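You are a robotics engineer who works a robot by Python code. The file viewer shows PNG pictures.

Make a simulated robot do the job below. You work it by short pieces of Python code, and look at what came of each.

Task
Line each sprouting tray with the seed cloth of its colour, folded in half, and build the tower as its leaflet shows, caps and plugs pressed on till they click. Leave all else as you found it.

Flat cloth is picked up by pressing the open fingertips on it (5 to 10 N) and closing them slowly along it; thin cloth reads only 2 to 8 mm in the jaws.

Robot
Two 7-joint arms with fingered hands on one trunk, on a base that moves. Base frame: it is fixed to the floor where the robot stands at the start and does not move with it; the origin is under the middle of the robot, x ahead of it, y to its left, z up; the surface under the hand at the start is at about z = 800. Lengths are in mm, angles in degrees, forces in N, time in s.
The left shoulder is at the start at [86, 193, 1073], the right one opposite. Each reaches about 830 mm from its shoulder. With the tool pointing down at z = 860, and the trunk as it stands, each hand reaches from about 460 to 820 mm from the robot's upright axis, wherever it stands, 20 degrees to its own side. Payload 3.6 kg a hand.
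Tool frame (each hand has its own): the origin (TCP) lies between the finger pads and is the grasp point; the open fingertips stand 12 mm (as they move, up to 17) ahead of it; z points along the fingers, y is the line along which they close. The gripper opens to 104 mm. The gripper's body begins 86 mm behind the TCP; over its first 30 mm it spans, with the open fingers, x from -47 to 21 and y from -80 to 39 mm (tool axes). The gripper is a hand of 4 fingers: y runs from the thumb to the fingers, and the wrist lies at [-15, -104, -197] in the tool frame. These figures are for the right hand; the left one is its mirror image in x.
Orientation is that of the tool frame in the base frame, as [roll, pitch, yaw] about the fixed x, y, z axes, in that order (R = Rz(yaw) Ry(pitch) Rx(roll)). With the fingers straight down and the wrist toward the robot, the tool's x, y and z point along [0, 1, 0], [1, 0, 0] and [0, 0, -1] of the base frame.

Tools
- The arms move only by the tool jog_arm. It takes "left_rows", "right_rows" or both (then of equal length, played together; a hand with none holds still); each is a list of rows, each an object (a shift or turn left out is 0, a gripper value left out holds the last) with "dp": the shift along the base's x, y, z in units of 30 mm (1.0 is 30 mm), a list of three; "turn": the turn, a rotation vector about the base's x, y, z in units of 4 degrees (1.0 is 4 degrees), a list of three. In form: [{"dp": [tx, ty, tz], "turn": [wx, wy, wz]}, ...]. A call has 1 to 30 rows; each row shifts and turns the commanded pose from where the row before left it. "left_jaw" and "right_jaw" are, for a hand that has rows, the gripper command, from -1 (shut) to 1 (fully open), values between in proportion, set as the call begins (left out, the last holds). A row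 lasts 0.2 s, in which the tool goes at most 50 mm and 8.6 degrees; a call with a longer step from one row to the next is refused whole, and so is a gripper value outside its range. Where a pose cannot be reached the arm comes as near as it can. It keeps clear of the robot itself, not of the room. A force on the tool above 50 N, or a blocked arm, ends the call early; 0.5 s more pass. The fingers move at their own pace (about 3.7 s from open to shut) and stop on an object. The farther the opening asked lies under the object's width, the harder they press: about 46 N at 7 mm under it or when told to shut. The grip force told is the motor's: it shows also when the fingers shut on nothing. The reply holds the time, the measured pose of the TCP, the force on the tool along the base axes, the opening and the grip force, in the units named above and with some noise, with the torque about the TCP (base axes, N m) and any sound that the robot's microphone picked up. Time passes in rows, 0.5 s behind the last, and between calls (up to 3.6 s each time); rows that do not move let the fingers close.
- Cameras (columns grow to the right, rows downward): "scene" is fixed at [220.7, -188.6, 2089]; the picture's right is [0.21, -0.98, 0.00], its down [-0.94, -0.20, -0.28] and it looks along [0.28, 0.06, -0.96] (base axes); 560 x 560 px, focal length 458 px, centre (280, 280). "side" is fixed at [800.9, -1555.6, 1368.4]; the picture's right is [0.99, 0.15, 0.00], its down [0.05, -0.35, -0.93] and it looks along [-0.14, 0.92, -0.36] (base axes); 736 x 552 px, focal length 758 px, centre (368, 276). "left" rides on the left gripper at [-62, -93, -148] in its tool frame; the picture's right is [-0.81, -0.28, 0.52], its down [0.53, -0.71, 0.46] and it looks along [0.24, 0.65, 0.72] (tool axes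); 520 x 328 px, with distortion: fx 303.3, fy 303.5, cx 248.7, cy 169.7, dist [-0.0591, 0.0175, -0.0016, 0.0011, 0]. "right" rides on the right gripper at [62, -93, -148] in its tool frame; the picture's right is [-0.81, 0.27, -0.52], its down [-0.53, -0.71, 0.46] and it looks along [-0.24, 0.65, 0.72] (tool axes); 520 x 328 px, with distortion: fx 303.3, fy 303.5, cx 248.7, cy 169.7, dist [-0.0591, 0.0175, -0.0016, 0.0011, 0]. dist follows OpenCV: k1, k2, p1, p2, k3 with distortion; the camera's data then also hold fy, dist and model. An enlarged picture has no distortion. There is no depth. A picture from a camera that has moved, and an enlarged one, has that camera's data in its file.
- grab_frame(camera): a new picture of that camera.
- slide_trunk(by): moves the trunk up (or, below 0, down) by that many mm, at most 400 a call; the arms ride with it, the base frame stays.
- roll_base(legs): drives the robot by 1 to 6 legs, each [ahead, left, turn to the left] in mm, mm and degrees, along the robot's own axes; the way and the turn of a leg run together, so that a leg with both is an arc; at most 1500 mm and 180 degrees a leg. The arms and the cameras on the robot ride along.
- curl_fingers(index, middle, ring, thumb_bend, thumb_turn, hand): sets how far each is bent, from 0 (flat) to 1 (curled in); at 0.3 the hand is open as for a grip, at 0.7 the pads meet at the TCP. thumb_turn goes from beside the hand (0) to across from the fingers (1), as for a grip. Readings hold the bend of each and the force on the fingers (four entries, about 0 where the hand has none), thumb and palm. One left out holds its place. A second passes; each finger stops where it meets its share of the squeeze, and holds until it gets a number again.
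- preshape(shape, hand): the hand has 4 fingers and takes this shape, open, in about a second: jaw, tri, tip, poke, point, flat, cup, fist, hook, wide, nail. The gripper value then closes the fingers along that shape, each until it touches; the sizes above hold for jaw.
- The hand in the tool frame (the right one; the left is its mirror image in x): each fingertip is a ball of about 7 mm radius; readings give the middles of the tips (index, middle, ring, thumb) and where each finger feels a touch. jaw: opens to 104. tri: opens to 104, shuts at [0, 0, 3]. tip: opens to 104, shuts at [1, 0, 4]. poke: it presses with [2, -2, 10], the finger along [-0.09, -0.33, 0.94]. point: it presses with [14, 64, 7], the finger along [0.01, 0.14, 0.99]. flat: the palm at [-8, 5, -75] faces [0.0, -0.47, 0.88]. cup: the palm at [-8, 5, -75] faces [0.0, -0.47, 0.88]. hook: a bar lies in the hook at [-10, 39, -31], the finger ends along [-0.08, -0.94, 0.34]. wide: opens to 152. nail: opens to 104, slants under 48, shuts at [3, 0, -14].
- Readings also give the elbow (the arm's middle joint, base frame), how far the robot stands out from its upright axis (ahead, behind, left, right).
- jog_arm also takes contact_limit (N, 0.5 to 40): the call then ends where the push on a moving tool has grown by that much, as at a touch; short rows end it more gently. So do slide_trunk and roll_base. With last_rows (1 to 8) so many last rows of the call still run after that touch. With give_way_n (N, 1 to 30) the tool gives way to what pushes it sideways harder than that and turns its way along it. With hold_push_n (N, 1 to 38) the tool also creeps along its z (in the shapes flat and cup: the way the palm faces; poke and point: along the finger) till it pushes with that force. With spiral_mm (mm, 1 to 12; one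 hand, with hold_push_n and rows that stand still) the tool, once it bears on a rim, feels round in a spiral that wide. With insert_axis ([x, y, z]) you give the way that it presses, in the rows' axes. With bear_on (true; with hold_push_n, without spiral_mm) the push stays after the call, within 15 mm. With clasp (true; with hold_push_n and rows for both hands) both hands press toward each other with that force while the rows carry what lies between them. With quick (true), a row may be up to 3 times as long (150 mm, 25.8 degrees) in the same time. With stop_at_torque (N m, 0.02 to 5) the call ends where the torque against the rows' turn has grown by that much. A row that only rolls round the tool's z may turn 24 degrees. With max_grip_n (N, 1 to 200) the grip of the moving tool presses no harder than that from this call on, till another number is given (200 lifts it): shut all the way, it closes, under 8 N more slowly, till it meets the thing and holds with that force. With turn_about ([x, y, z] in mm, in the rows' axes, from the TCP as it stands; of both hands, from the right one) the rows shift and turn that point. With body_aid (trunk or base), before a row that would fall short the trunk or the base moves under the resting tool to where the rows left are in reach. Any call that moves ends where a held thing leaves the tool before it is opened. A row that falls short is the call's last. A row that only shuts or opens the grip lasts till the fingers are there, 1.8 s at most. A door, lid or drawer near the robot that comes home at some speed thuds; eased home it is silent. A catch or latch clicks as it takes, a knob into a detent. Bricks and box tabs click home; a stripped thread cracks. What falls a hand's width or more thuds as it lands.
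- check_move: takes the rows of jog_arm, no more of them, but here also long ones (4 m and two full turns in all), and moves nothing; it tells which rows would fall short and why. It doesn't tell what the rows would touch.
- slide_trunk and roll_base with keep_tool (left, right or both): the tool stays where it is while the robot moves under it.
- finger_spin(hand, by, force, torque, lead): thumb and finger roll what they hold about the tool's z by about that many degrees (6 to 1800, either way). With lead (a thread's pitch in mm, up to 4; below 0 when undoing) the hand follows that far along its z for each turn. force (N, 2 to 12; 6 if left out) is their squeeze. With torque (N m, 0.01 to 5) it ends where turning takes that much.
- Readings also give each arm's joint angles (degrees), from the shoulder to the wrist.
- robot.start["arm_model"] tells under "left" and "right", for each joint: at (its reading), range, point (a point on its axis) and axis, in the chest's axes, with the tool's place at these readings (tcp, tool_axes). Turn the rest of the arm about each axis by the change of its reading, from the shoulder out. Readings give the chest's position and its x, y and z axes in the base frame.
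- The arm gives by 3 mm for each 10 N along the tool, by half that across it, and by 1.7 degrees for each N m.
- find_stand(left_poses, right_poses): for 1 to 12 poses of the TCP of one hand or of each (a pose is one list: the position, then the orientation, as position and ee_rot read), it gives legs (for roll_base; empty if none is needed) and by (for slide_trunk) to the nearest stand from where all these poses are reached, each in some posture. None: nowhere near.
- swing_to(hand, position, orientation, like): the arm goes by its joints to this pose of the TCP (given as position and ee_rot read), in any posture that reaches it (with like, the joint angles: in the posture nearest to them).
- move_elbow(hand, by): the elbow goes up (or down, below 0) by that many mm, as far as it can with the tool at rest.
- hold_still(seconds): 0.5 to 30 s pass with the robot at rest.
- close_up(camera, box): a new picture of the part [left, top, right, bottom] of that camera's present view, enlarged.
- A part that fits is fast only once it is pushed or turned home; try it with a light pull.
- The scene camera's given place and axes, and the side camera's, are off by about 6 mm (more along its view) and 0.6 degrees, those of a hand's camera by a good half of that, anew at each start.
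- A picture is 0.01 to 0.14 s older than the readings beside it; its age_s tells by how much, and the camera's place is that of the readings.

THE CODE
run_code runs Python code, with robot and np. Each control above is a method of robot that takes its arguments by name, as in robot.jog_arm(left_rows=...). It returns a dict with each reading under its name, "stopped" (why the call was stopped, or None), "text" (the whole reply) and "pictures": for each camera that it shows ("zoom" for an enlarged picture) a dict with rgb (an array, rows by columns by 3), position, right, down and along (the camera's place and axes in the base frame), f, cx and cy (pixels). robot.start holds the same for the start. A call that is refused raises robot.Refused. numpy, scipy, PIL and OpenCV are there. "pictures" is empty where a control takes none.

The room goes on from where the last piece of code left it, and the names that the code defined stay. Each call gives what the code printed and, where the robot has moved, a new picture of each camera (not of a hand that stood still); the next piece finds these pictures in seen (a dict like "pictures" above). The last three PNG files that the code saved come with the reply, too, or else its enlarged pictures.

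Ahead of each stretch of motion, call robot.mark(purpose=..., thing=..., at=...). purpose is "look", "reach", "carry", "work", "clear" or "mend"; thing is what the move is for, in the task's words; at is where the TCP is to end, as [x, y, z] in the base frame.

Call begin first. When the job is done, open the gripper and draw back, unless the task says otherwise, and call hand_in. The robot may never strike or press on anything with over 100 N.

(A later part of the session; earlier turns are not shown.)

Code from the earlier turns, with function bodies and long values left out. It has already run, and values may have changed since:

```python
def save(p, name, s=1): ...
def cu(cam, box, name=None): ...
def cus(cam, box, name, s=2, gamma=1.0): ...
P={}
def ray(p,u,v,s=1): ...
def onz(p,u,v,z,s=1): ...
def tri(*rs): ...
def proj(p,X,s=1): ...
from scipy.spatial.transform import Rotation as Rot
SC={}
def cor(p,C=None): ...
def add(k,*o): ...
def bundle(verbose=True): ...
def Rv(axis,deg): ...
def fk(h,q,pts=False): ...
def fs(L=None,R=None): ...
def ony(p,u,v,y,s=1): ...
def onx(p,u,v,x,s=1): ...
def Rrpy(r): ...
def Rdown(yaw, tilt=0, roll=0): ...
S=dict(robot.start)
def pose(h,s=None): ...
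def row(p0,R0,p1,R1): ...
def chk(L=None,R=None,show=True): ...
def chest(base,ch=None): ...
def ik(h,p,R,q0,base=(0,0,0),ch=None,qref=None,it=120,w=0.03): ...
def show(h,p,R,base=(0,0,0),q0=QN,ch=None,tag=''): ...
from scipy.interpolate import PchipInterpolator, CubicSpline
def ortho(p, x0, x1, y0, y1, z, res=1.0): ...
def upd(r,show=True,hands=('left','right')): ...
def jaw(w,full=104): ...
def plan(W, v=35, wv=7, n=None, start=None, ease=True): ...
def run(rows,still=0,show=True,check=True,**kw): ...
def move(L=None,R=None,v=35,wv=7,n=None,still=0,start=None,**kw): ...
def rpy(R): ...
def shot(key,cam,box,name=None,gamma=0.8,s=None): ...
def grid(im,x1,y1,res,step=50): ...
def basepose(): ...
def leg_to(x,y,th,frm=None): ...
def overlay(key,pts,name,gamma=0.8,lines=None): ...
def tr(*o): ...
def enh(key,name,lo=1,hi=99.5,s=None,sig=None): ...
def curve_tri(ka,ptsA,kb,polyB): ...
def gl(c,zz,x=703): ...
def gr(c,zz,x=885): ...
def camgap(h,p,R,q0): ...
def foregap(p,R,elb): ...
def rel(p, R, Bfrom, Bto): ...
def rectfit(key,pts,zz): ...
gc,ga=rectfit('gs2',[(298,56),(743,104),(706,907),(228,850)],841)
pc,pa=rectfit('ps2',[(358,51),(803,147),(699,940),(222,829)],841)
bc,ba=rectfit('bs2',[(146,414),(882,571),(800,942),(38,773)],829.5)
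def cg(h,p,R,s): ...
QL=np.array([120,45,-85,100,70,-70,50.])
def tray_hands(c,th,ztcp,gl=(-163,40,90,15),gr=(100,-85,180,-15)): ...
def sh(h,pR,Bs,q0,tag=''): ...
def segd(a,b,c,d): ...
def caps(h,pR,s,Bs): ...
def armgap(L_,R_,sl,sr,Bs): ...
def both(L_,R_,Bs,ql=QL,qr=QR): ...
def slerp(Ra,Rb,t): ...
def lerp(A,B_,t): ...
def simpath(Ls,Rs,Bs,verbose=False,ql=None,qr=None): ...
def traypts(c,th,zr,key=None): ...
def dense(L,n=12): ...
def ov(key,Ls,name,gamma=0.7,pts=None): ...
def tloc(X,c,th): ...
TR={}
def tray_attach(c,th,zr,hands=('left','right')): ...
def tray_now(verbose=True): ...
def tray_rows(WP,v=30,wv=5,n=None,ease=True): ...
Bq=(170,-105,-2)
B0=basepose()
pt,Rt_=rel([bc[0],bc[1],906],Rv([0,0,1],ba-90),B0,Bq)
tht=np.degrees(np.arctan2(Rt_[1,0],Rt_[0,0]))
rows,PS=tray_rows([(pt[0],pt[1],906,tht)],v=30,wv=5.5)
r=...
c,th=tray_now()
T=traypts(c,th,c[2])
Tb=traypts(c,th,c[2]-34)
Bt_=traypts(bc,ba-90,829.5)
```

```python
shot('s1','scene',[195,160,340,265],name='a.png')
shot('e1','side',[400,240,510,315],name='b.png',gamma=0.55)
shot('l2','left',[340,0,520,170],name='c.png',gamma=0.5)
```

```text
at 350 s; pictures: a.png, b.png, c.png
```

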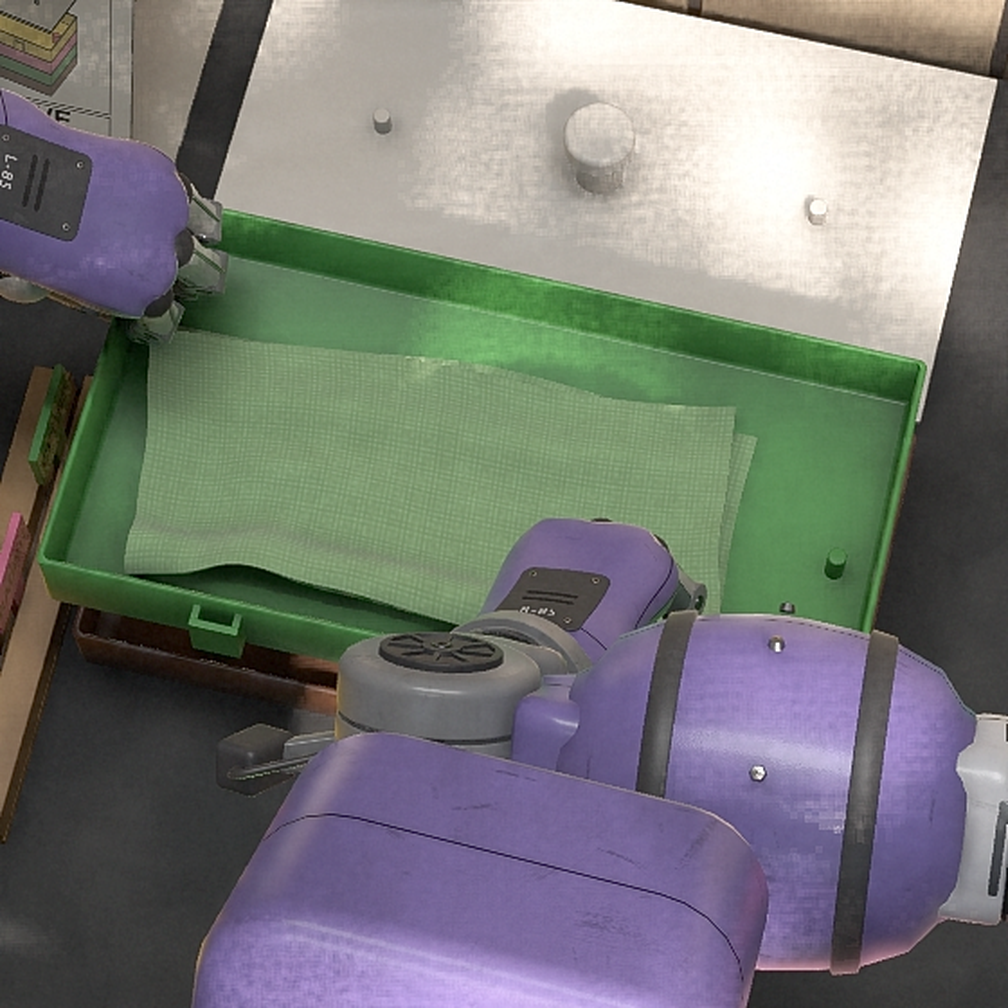

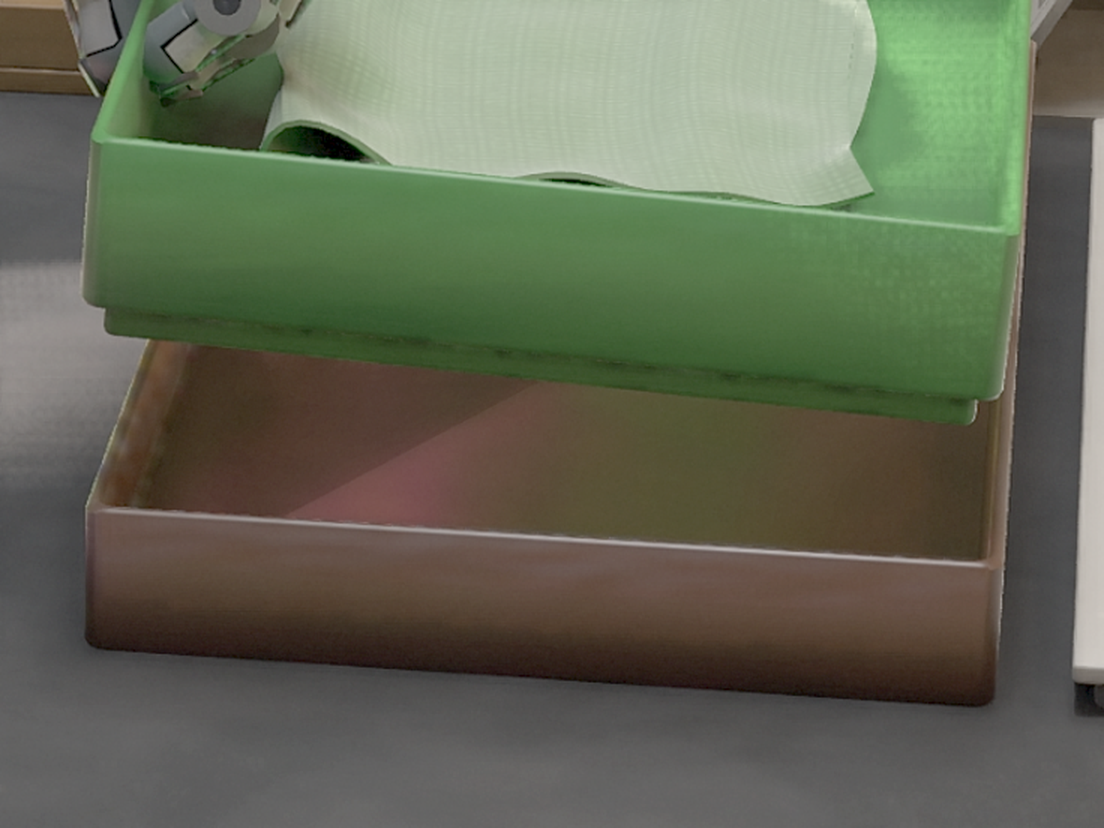

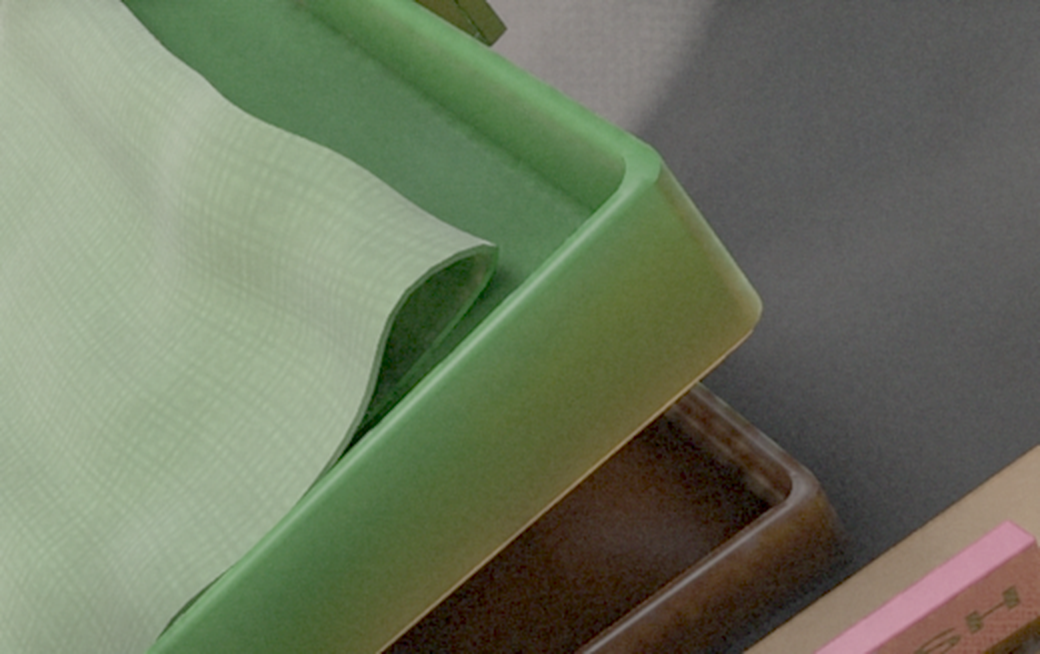

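```python
from scipy.optimize import least_squares
TA,TB,TH=164.4,86.8,33.7
CN={'FR':(TA,-TB),'RR':(TA,TB),'FL':(-TA,-TB),'RL':(-TA,TB)}
def mp(name,dz=0): return np.array([*CN[name],-dz],float)
def Tpose(x): return np.array(x[:3]),Rot.from_rotvec(np.radians([x[4],x[5],0])).as_matrix()@Rv([0,0,1],x[3])
def fit2(obsU,obsL,xU,xL,sig=1.5,Hl=None):
    # obs: (key,u,v,model point or (A,B) edge)
    cams=sorted({P[o[0]]['cam'] for o in obsU+obsL}); pre=[]
    for w,ob in ((0,obsU),(1,obsL)):
        for k,u,v,m in ob:
            o,d=ray(cor(P[k]),u,v,SC[k]); pre.append((w,cams.index(P[k]['cam']),np.array(o),np.array(d)/np.linalg.norm(d),m))
    def res(x,split=False):
        T=[Tpose(x[:6]),Tpose([x[6],x[7],xL[2],x[8],0,0])]; off=x[9:].reshape(-1,3); out=[]; nn=[]
        for w,ci,o,d,m in pre:
            o=o+off[ci]; p,R=T[w]
            if isinstance(m,tuple):
                A=p+R@m[0]; e=R@(m[1]-m[0]); n=np.cross(d,e); n/=np.linalg.norm(n); out.append([(A-o)@n])
            else:
                X=p+R@m-o; out.append(X-(X@d)*d)
            nn.append(np.linalg.norm(out[-1]))
        if split: return np.round(nn,1)
        return np.concatenate(out+[x[9:]*0.5/sig])
    x0=np.concatenate([xU,[xL[0],xL[1],xL[3]],np.zeros(3*len(cams))])
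    s=least_squares(res,x0,loss='soft_l1',f_scale=0.7); x=s.x
    print('upper',x[:6].round(2),'lower',x[6:9].round(2),'cams',dict(zip(cams,x[9:].reshape(-1,3).round(1).tolist()))); print('res',res(x,True))
    return x
np.set_printoptions(precision=2,suppress=True,linewidth=160)
oU=[('e1',90,140,mp('FR')),('e1',1020,236,mp('RR')),('e1',81,305,mp('FR',TH)),('e1',1001,404,mp('RR',TH)),('gd',749,166,mp('RL')),
    ('s1',38,562,mp('FL')),('s1',926,362,mp('RR')),('l2',667,160,mp('FL')),('l2',768,318,mp('FL',TH)),('l1',323,100,mp('RR')),
    ('r1',725,581,mp('FR')),('r1',643,587,mp('FR',TH)),('r1',22,88,(mp('FL',TH),mp('FR',TH))),('r1',500,473,(mp('FL',TH),mp('FR',TH))),('l1',556,466,(mp('FL',TH),mp('RL',TH)))]
oL=[('e1',85,513,mp('FR')),('e1',1003,570,mp('RR')),('s1',72,636,mp('FL')),('l2',820,482,mp('FL')),('l1',540,539,mp('RL')),('r1',583,586,mp('FR')),
    ('bs2',146,414,mp('RL')),('bs2',882,571,mp('RR')),('bs2',800,942,mp('FR')),('bs2',38,773,mp('FL'))]
x=fit2(oU,oL,[761,-33,903,-91.9,0,0],[761.3,-34,829.5,-91.6])
```

```text
upper [759.46 -32.47 903.9  -91.12   1.55   2.69] lower [761.15 -34.4  -91.47] cams {'left': [-2.7, -1.1, -0.3], 'right': [0.9, 0.3, 0.8], 'scene': [0.0, -0.3, -0.1], 'side': [0.8, 1.2, -0.7]}
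res [0.6 0.5 0.6 0.6 0.5 0.9 0.4 0.4 0.8 1.5 0.5 1.9 0.4 1.  1.3 0.7 0.2 0.5 0.6 2.4 2.2 0.6 0.4 0.4 0.8]
at 350 s; pictures: none, as the robot has not moved
```

```python
def rigid(T,T2,hands=('left','right')):
    D=T2[1]@T[1].T
    return {h:(T2[0]+D@(pose(h)[0]-T[0]),D@pose(h)[1]) for h in hands}
T=Tpose(x[:6]); xb=x[6:9].copy()
Wa=rigid(T,Tpose([xb[0],xb[1],888,xb[2],0,0])); Wb=rigid(T,Tpose([xb[0],xb[1],874.5,xb[2],0,0]))
r=move(L=[Wa['left'],Wb['left']],R=[Wa['right'],Wb['right']],v=10,wv=2,still=1)
shot('e1','side',[400,250,510,325],name='a.png',gamma=0.55)
shot('l2','left',[250,0,520,260],name='b.png',gamma=0.5)
shot('r1','right',[0,0,370,328],name='c.png',gamma=0.55)
```

```text
left [809.1 127.4 862.7] [178.5 -17.7  -0.9] F [ 1.2 -0.1 -0.6] T [0.12, 0.04, -0.09] w 0.0 g 25.5 ff [14.3, 6.2, 4.2, 0.0, 25.0, 0.0] q [125, 52, -96, 69, 129, -61, -90] elb [485.0, 302.0, 1077.0]
right [ 674.4 -102.   862. ] [177.3  16.3  87.5] F [-1.7  0.1 -0.3] T [0.0, 0.07, 0.2] w 0.0 g 25.1 ff [6.6, 8.3, 6.2, 0.0, 21.9, 0.0] q [126, 11, -97, 108, 52, -102, 90] elb [558.0, -345.0, 1085.0]
t 351.8 base [166.2, -110.1, -2.1] chest [238.3, -110.0, 1088.1] stopped None
  >> left_touch [[-10.1, 1.6, 4.0], [11.0, 2.5, 2.5], [28.4, 1.7, 1.5], [-1.5, -3.0, 3.4]]
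  >> right_touch [[7.3, 0.7, 2.5], [-10.8, 0.8, 3.2], [-29.3, 2.3, -0.2], [-0.1, -1.0, 2.5]]
  >> left joints allow a turn about the tool's z of [100.0, -40.0]
  >> right joints allow a turn about the tool's z of [90.0, -190.0]
  >> stops so far 2
at 352 s; pictures: scene, right, left, side, a.png, b.png, c.png
```

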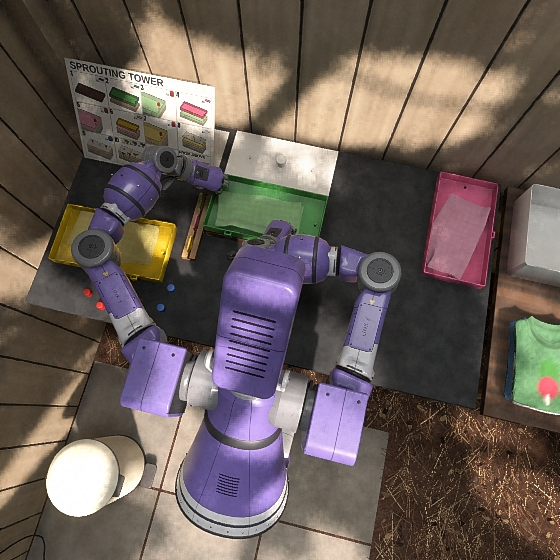

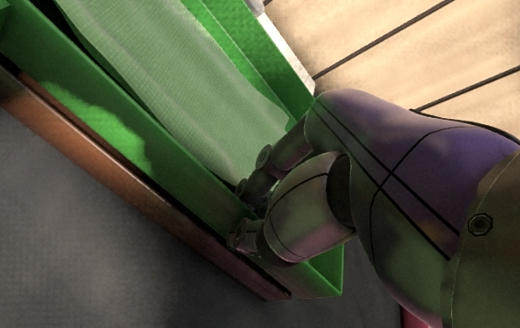

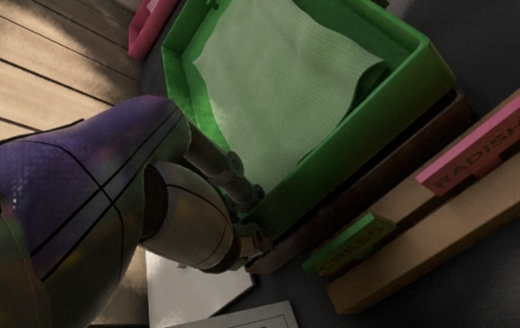

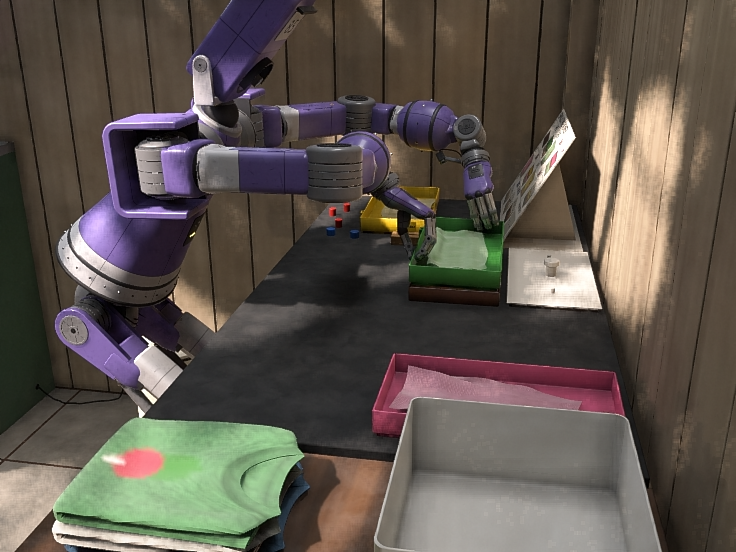

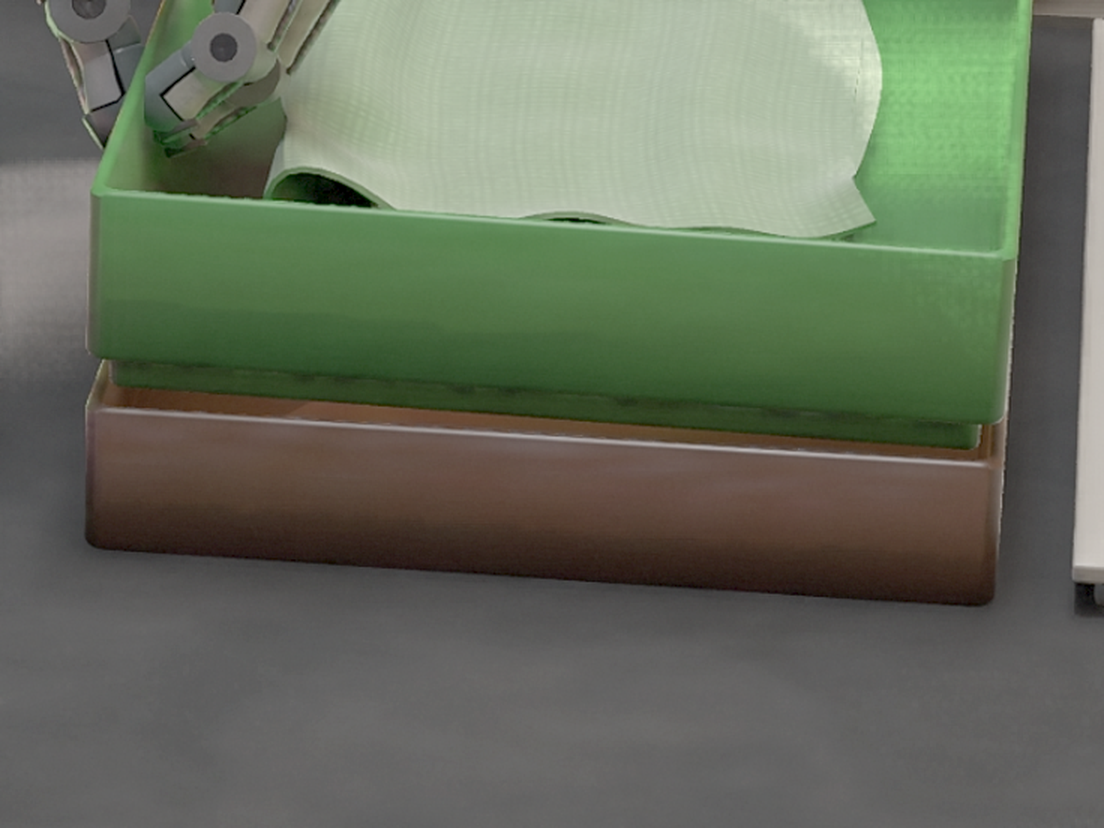

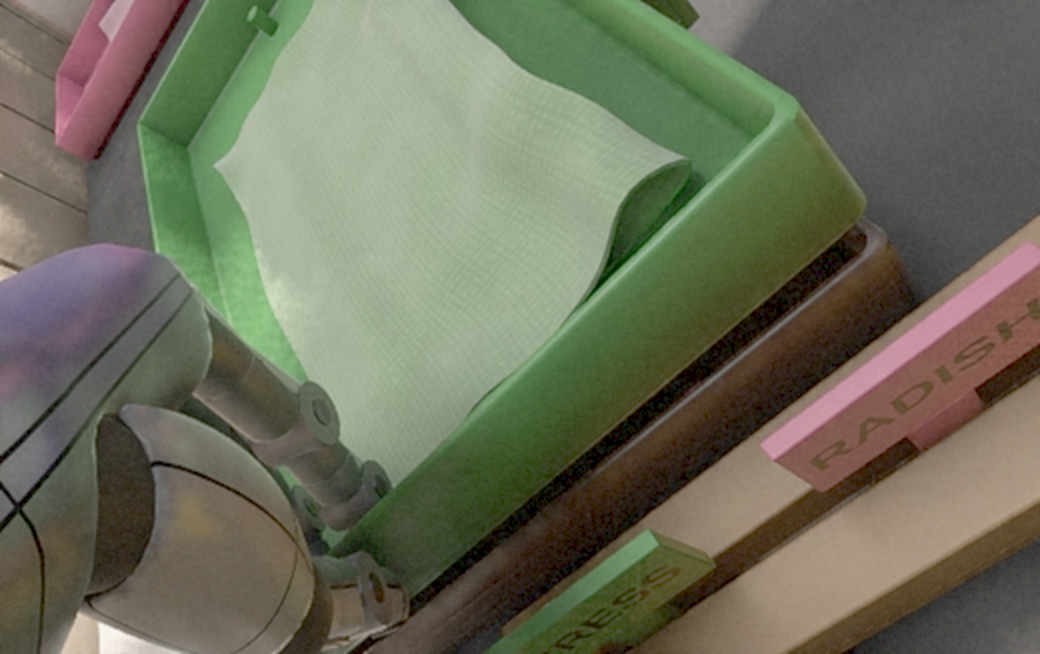

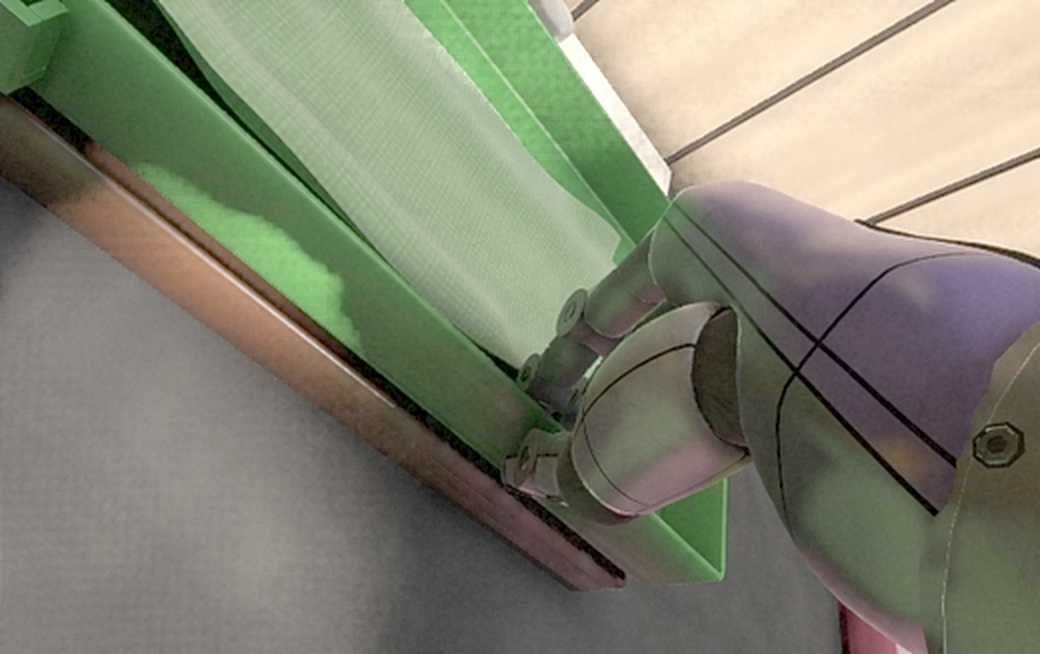

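```python
shot('s1','scene',[195,160,340,265],name='a.png')
oU=[('e1',89,195,mp('FR')),('e1',1018,262,mp('RR')),('e1',85,358,mp('FR',TH)),('e1',1005,426,mp('RR',TH)),
    ('l2',802,102,mp('FL')),('l2',868,208,mp('FL',TH)),('l2',138,126,mp('RR')),('l2',411,596,(mp('FL',TH),mp('RL',TH))),
    ('r1',724,582,mp('FR')),('r1',642,586,mp('FR',TH)),('r1',24,86,(mp('FL',TH),mp('FR',TH))),('r1',498,470,(mp('FL',TH),mp('FR',TH)))]
oL=[('e1',85,412,mp('FR')),('e1',1003,468,mp('RR')),('l2',893,238,mp('FL')),('l2',600,474,(mp('FL'),mp('RL'))),('r1',628,586,mp('FR')),('r1',390,410,(mp('FL'),mp('FR'))),('r1',30,122,(mp('FL'),mp('FR'))),
    ('bs2',146,414,mp('RL')),('bs2',882,571,mp('RR')),('bs2',800,942,mp('FR')),('bs2',38,773,mp('FL'))]
x=fit2(oU,oL,[761,-34,874,-91.5,0,0],[761.3,-34,829.5,-91.6])
```

```text
upper [761.1  -33.82 873.7  -91.42   0.36   0.61] lower [761.15 -33.52 -91.55] cams {'left': [-2.8, -1.2, -2.2], 'right': [1.0, -0.6, 0.3], 'scene': [-0.0, 0.5, -0.4], 'side': [0.9, 1.4, -0.4]}
res [0.6 0.7 0.6 0.4 0.4 0.9 0.3 0.2 0.8 1.5 0.6 0.5 0.5 0.5 0.4 0.2 2.1 1.1 0.1 0.3 0.4 0.5 0.4]
at 352 s; pictures: a.png
```

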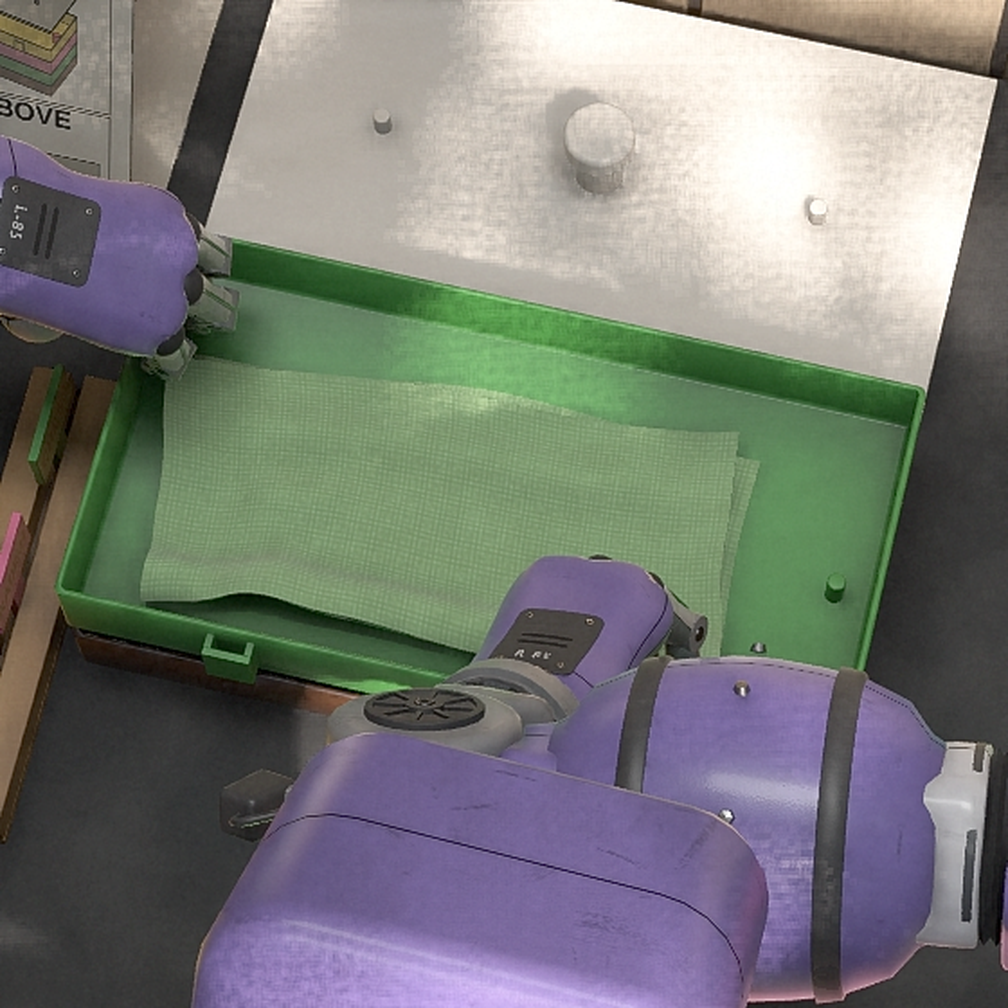

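```python
dn=[{'dp':[0,0,-3/30]}]*3+[{'dp':[0,0,-1.5/30]}]*3
r=upd(robot.jog_arm(left_rows=dn,right_rows=dn,contact_limit=5))
shot('e1','side',[400,250,510,325],name='a.png',gamma=0.55)
shot('l2','left',[250,0,520,260],name='b.png',gamma=0.5)
shot('r1','right',[0,0,370,328],name='c.png',gamma=0.55)
```

```text
left [809.3 127.  852.1] [178.6 -17.7  -1.2] F [ 0.7 -0.8  0.7] T [0.12, 0.09, -0.13] w 0.0 g 24.9 ff [13.9, 6.7, 4.5, 0.0, 24.8, 0.0] q [123, 52, -96, 68, 128, -61, -90] elb [486.0, 301.0, 1071.0]
right [ 673.7 -101.1  851.7] [177.2  16.3  87.5] F [-1.1  0.8  1.5] T [0.0, 0.03, 0.15] w 0.0 g 25.1 ff [9.5, 7.7, 5.2, 0.1, 22.4, 0.0] q [125, 11, -98, 108, 50, -102, 90] elb [558.0, -344.0, 1078.0]
t 353.7 base [166.2, -110.1, -2.1] chest [238.1, -110.0, 1088.1] stopped stopped in row 6 (right hand): the force on the tool changed by as much as was asked; the commanded pose now lies on the row's line, as far along as the tool got
  >> left_touch [[-9.8, 1.3, 3.6], [11.7, 0.8, 2.6], [27.9, 2.1, 0.1], [-1.2, -2.3, 3.2]]
  >> right_touch [[5.9, 0.9, 3.1], [-10.7, 0.7, 3.9], [-29.3, 1.2, -0.4], [0.3, -2.1, 2.8]]
  >> left joints allow a turn about the tool's z of [100.0, -40.0]
  >> right joints allow a turn about the tool's z of [90.0, -190.0]
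  >> stops so far 2
  >> stopped in row 6 (right hand) the force on the tool changed by as much as was asked; the commanded pose now lies on the row's line, as far along as the tool got
at 354 s; pictures: scene, right, left, side, a.png, b.png, c.png
```

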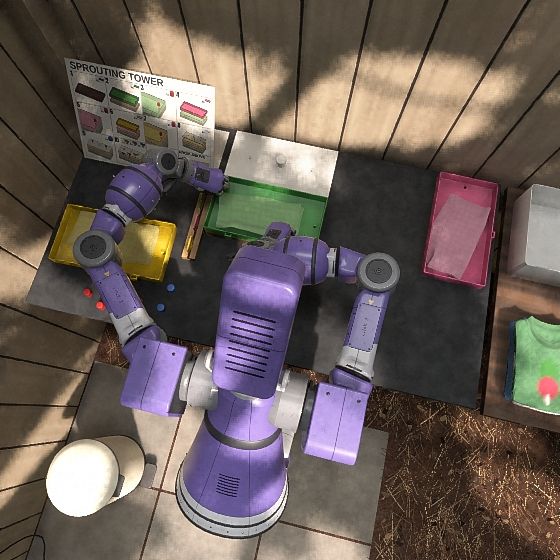

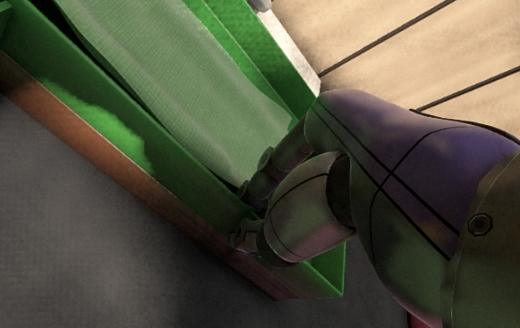

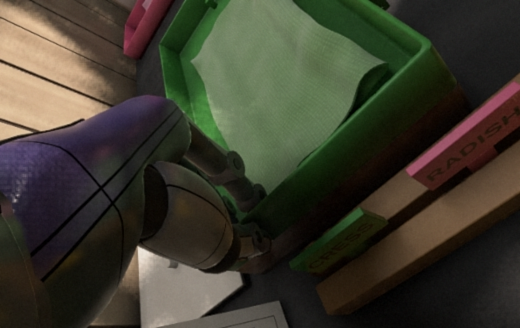

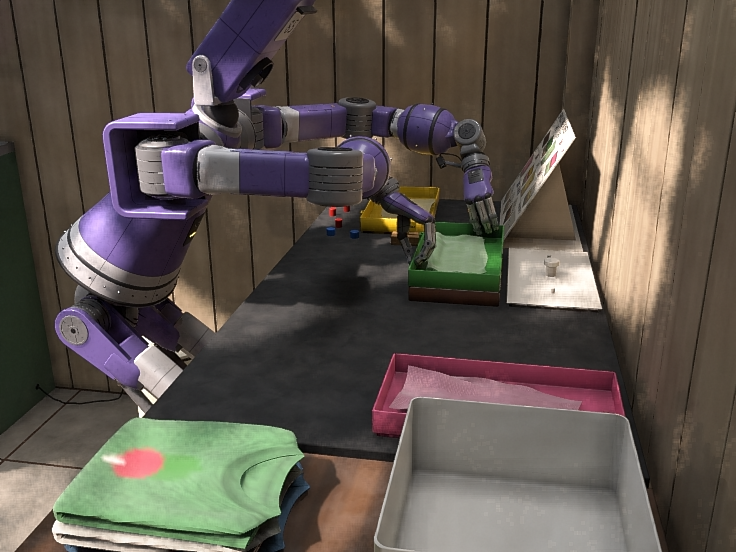

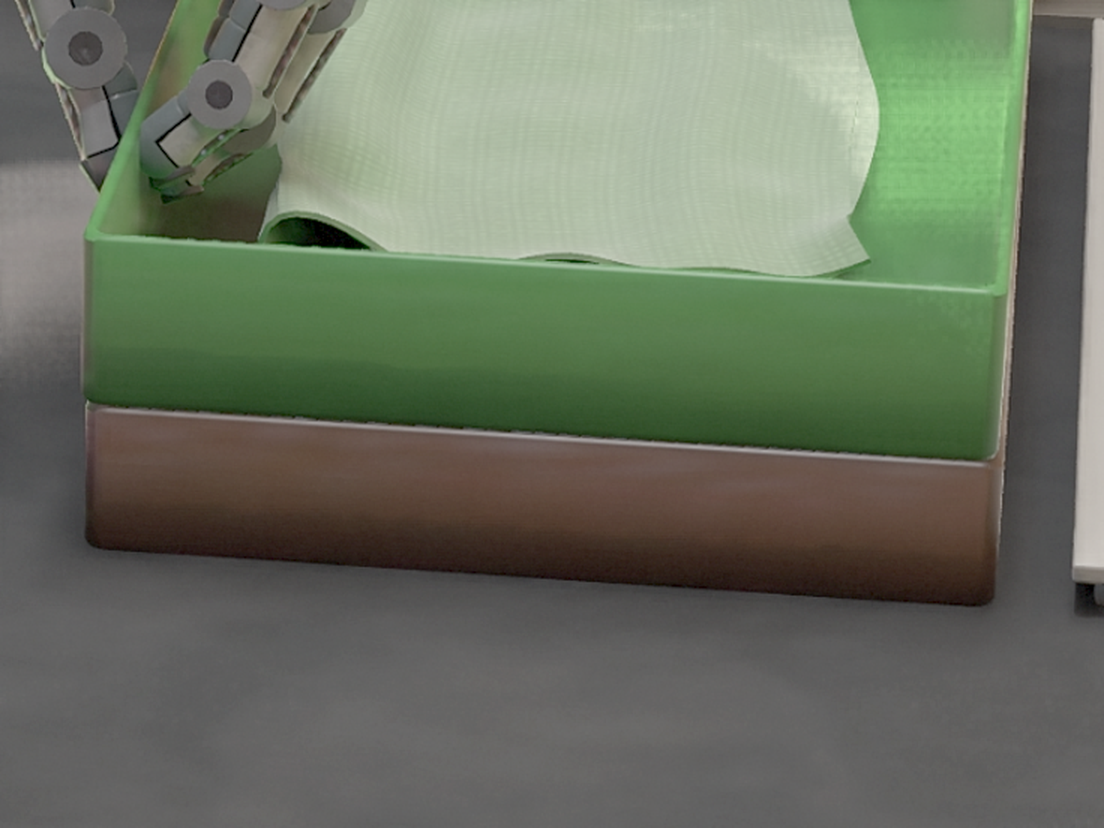

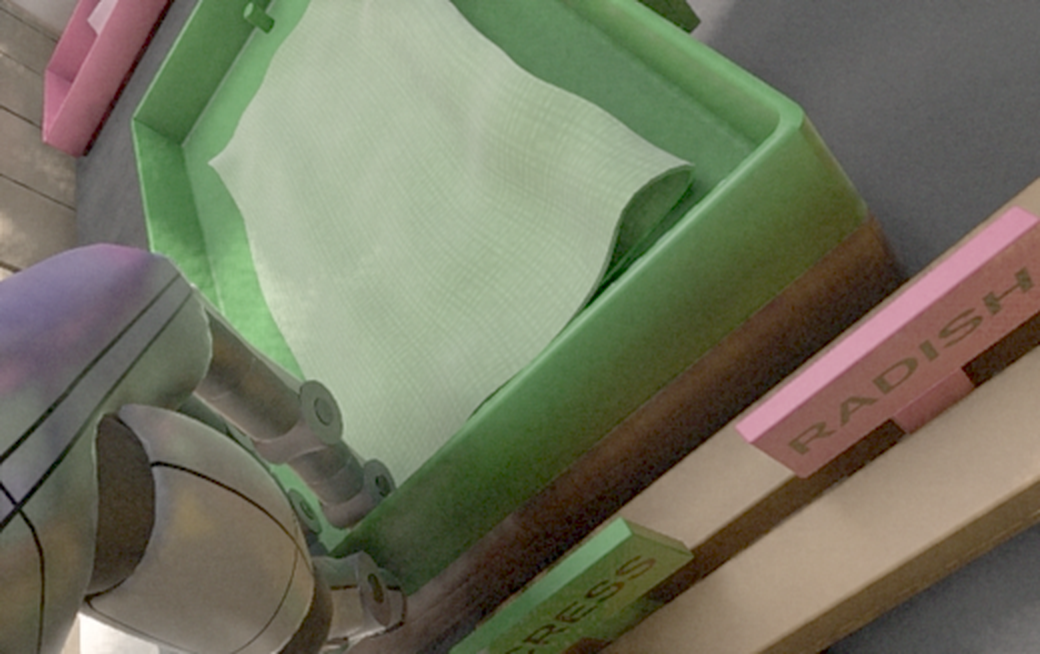

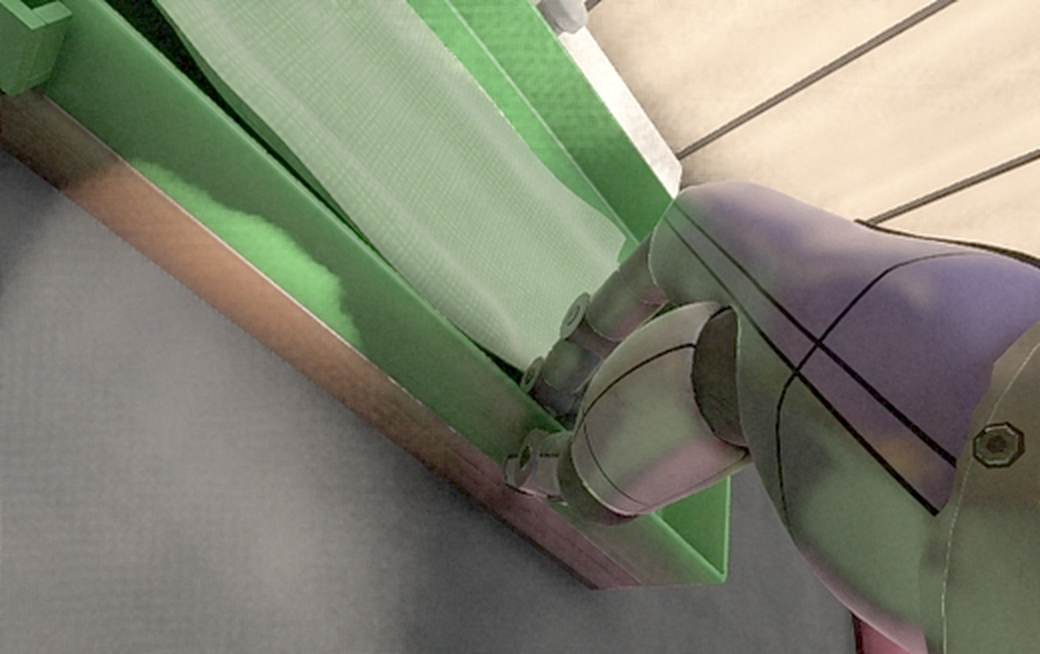

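```python
B0=basepose(); ql=np.array(S['left_joint angles'])
for p,yw in [((441,272,812),50),((441,272,812),70),((435,420,812),80),((405,374,812),80),((757,-180,850),90),((757,-180,850),75)]:
    sh('left',(np.array(p,float),Rdown(yw)),B0,QL,tag=str(yw))
GLp=(-163.6,43,90,15); GRp=(118,-84.9,180,-15)
for Bs in [(90,-470,0),(70,-480,0),(80,-450,-3)]:
    print(Bs); L_,R_=tray_hands(pc,pa,829,GLp,GRp); sh('left',L_,Bs,QL)
    for c2,a2 in [((pc[0]-180,pc[1]+30),pa),((pc[0]-170,pc[1]+60),pa-10)]:
        both(*tray_hands(c2,a2,829,GLp,GRp),Bs)
shot('cp','scene',[70,270,190,325],name='a.png')
shot('cq','side',[315,190,375,245],name='b.png')
```

```text
50 l [441. 272. 812.] q [114, 129, -100, 132, 112, -45, -51] err 0.0 marg 12 d 300 elb [95, 345, 1097] cam (26, 88)
70 l [441. 272. 812.] q [101, 133, -96, 139, 97, -27, -21] err 0.0 marg 5 d 266 elb [93, 334, 1145] cam (-12, 91)
80 l [435. 420. 812.] q [121, 133, -101, 111, 111, -46, -41] err 0.0 marg 14 d 386 elb [79, 335, 1076] cam (22, 89)
80 l [405. 374. 812.] q [115, 140, -102, 123, 109, -40, -38] err 0.0 marg 7 d 337 elb [48, 309, 1101] cam (13, 91)
90 l [ 757. -180.  850.] q [119, 14, -88, 91, 49, -84, 81] err 0.0 marg 31 d 463 elb [570, 112, 1046] cam (-77, 51)
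75 l [ 757. -180.  850.] q [116, 18, -84, 93, 49, -77, 64] err 0.0 marg 38 d 457 elb [565, 135, 1030] cam (-67, 63)
(90, -470, 0)
 l [ 678. -551.  829.] q [120, 0, -94, 78, 48, -89, 73] err 0.0 marg 23 d 502 elb [487, -307, 1050] cam (-68, 62)
 l [ 498. -521.  829.] q [134, 2, -107, 119, 62, -99, 111] err 0.0 marg 16 d 353 elb [486, -296, 1117] cam (-74, 54)
 r [ 774. -661.  829.] q [102, 29, -47, 51, 88, -79, -82] err 0.0 marg 36 d 568 elb [447, -795, 987] cam (67, 63)
     gap (85, 'cam', 'up')
 l [ 519. -464.  829.] q [128, 19, -104, 129, 50, -97, 95] err 0.0 marg 15 d 311 elb [480, -203, 1086] cam (-74, 54)
 r [ 766. -650.  829.] q [99, 33, -48, 64, 83, -72, -64] err 0.0 marg 43 d 540 elb [432, -814, 973] cam (61, 69)
     gap (164, 'cam', 'up')
(70, -480, 0)
 l [ 678. -551.  829.] q [119, 0, -93, 75, 46, -88, 69] err 0.0 marg 23 d 513 elb [467, -314, 1045] cam (-66, 64)
 l [ 498. -521.  829.] q [132, 5, -106, 118, 60, -98, 107] err 0.0 marg 17 d 359 elb [467, -287, 1110] cam (-75, 53)
 r [ 774. -661.  829.] q [106, 23, -45, 39, 85, -79, -87] err 0.0 marg 36 d 586 elb [444, -773, 1001] cam (66, 64)
     gap (80, 'cam', 'up')
 l [ 519. -464.  829.] q [126, 22, -102, 127, 48, -96, 89] err 0.0 marg 17 d 320 elb [456, -196, 1076] cam (-73, 55)
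 r [ 766. -650.  829.] q [101, 28, -48, 55, 82, -72, -68] err 0.0 marg 43 d 558 elb [427, -800, 980] cam (61, 68)
     gap (165, 'cam', 'up')
(80, -450, -3)
 l [ 678. -551.  829.] q [120, 0, -94, 75, 48, -89, 73] err 0.0 marg 23 d 512 elb [485, -308, 1049] cam (-67, 62)
 l [ 498. -521.  829.] q [134, 2, -107, 117, 63, -99, 111] err 0.0 marg 16 d 365 elb [485, -295, 1116] cam (-74, 54)
 r [ 774. -661.  829.] q [108, 20, -45, 34, 85, -81, -91] err 0.0 marg 32 d 590 elb [444, -752, 1007] cam (65, 65)
     gap (62, 'fore', 'up')
 l [ 519. -464.  829.] q [128, 19, -104, 127, 51, -97, 95] err 0.0 marg 17 d 321 elb [484, -205, 1088] cam (-75, 54)
 r [ 766. -650.  829.] q [102, 27, -48, 53, 83, -74, -71] err 0.0 marg 41 d 562 elb [424, -782, 982] cam (63, 67)
     gap (148, 'cam', 'up')
at 354 s; pictures: a.png, b.png
```

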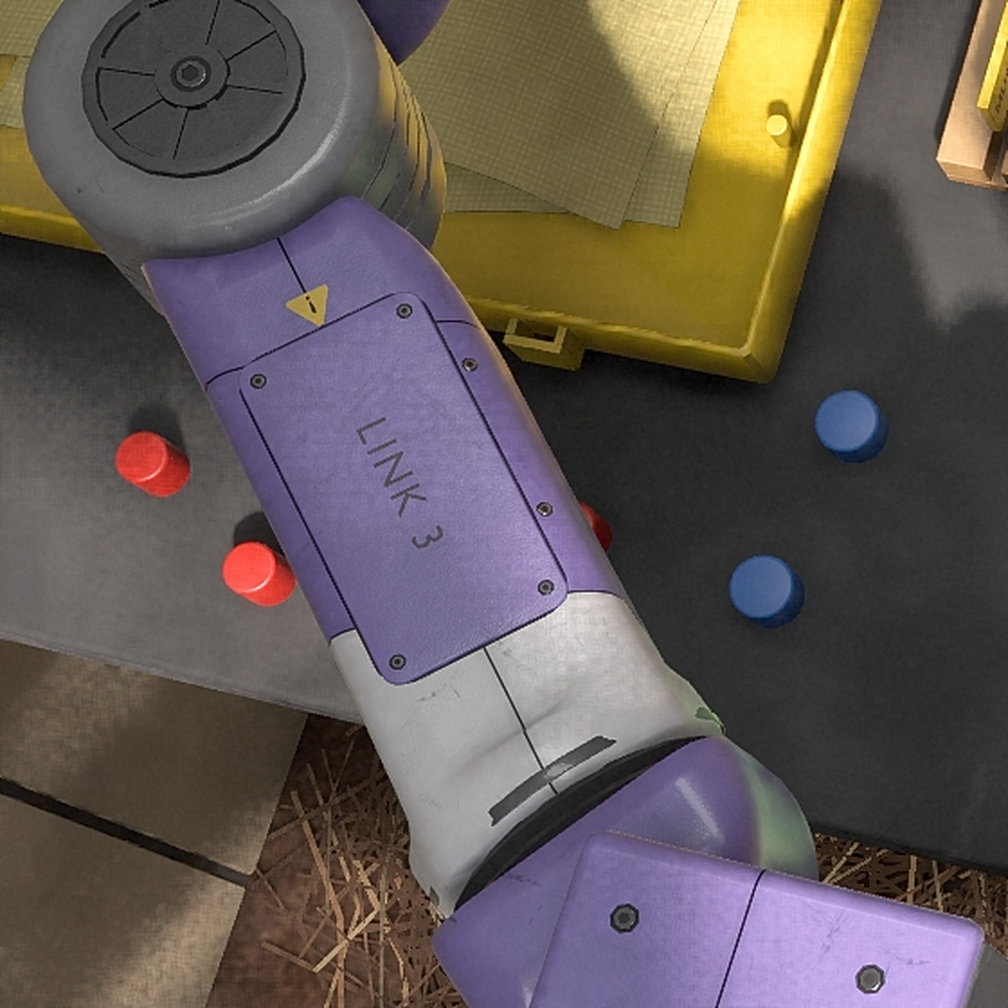

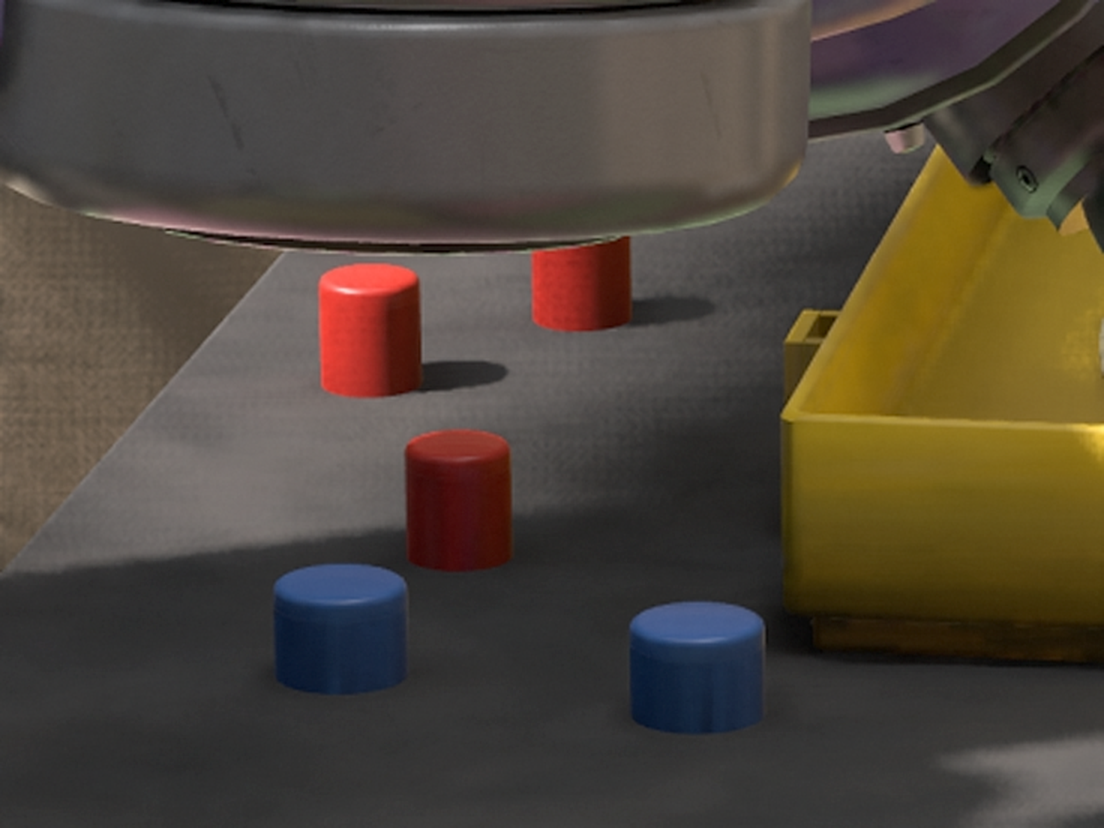

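```python
for p in [(441,272,812),(435,420,812)]:
  for yw in (0,20,40,60):
    sh('left',(np.array(p,float),Rdown(yw)),B0,ql,tag=str(yw))
for p,yw in [((441,272,812),20),((441,272,812),45),((435,420,812),45)]:
    r=chk([([809,127,915],pose('left')[1]),([p[0],p[1],880],Rdown(yw)),(p,Rdown(yw))],None)
print(tr(('cp',146,459),('cq',581,215)),tr(('cp',251,567),('cq',370,279)))
print(onz(cor(P['cp']),146,459,820,1.8),onz(cor(P['cp']),251,567,820,1.8),onz(cor(P['cp']),849,422,815.8,1.8),onz(cor(P['cp']),764,586,815.8,1.8))
print(tr(('cp',849,422),('cq',697,622)),tr(('cp',764,586),('cq',341,584)),ony(cor(P['cq']),458,446,272,1.5))
```

```text
0 l [441. 272. 812.] q [107, 113, -91, 117, 127, -72, -96] err 0.0 marg 27 d 362 elb [181, 381, 1099] cam (58, 72)
20 l [441. 272. 812.] q [111, 120, -96, 122, 125, -61, -81] err 0.0 marg 22 d 342 elb [144, 369, 1099] cam (51, 77)
40 l [441. 272. 812.] q [110, 126, -97, 128, 120, -48, -64] err 0.0 marg 16 d 316 elb [113, 354, 1107] cam (34, 86)
60 l [441. 272. 812.] q [102, 131, -96, 135, 110, -32, -41] err 0.0 marg 9 d 283 elb [99, 340, 1139] cam (3, 92)
0 l [435. 420. 812.] q [109, 107, -93, 83, 130, -90, -119] err 0.0 marg 25 d 489 elb [208, 388, 1089] cam (56, 73)
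20 l [435. 420. 812.] q [117, 114, -98, 87, 131, -81, -103] err 0.0 marg 33 d 474 elb [172, 380, 1081] cam (63, 67)
40 l [435. 420. 812.] q [122, 121, -101, 94, 128, -70, -85] err 0.0 marg 26 d 451 elb [136, 367, 1073] cam (61, 69)
60 l [435. 420. 812.] q [121, 127, -101, 103, 123, -57, -66] err 0.0 marg 20 d 421 elb [104, 351, 1076] cam (47, 79)
every row is in reach
left fingertips at the last pose, as now bent (base frame): [[432.0, 264.0, 807.0], [454.0, 271.0, 809.0], [469.0, 276.0, 811.0], [438.0, 278.0, 808.0]]
every row is in reach
left fingertips at the last pose, as now bent (base frame): [[436.0, 261.0, 807.0], [453.0, 277.0, 809.0], [465.0, 288.0, 811.0], [436.0, 276.0, 808.0]]
every row is in reach
left fingertips at the last pose, as now bent (base frame): [[430.0, 409.0, 807.0], [447.0, 425.0, 809.0], [459.0, 436.0, 811.0], [430.0, 424.0, 808.0]]
(array([434.61, 419.7 , 819.21]), array([0.4, 0.4])) (array([405.38, 373.04, 819.04]), array([0.1, 0.1]))
[434.09 419.17 820.  ] [405.29 372.63 820.  ] [495.55 190.16 815.8 ] [434.42 202.97 815.8 ]
(array([495.82, 190.33, 815.46]), array([0.2, 0.2])) (array([434.5 , 203.11, 815.34]), array([0., 0.])) [440.8  272.   819.06]
at 354 s; pictures: scene, side
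```

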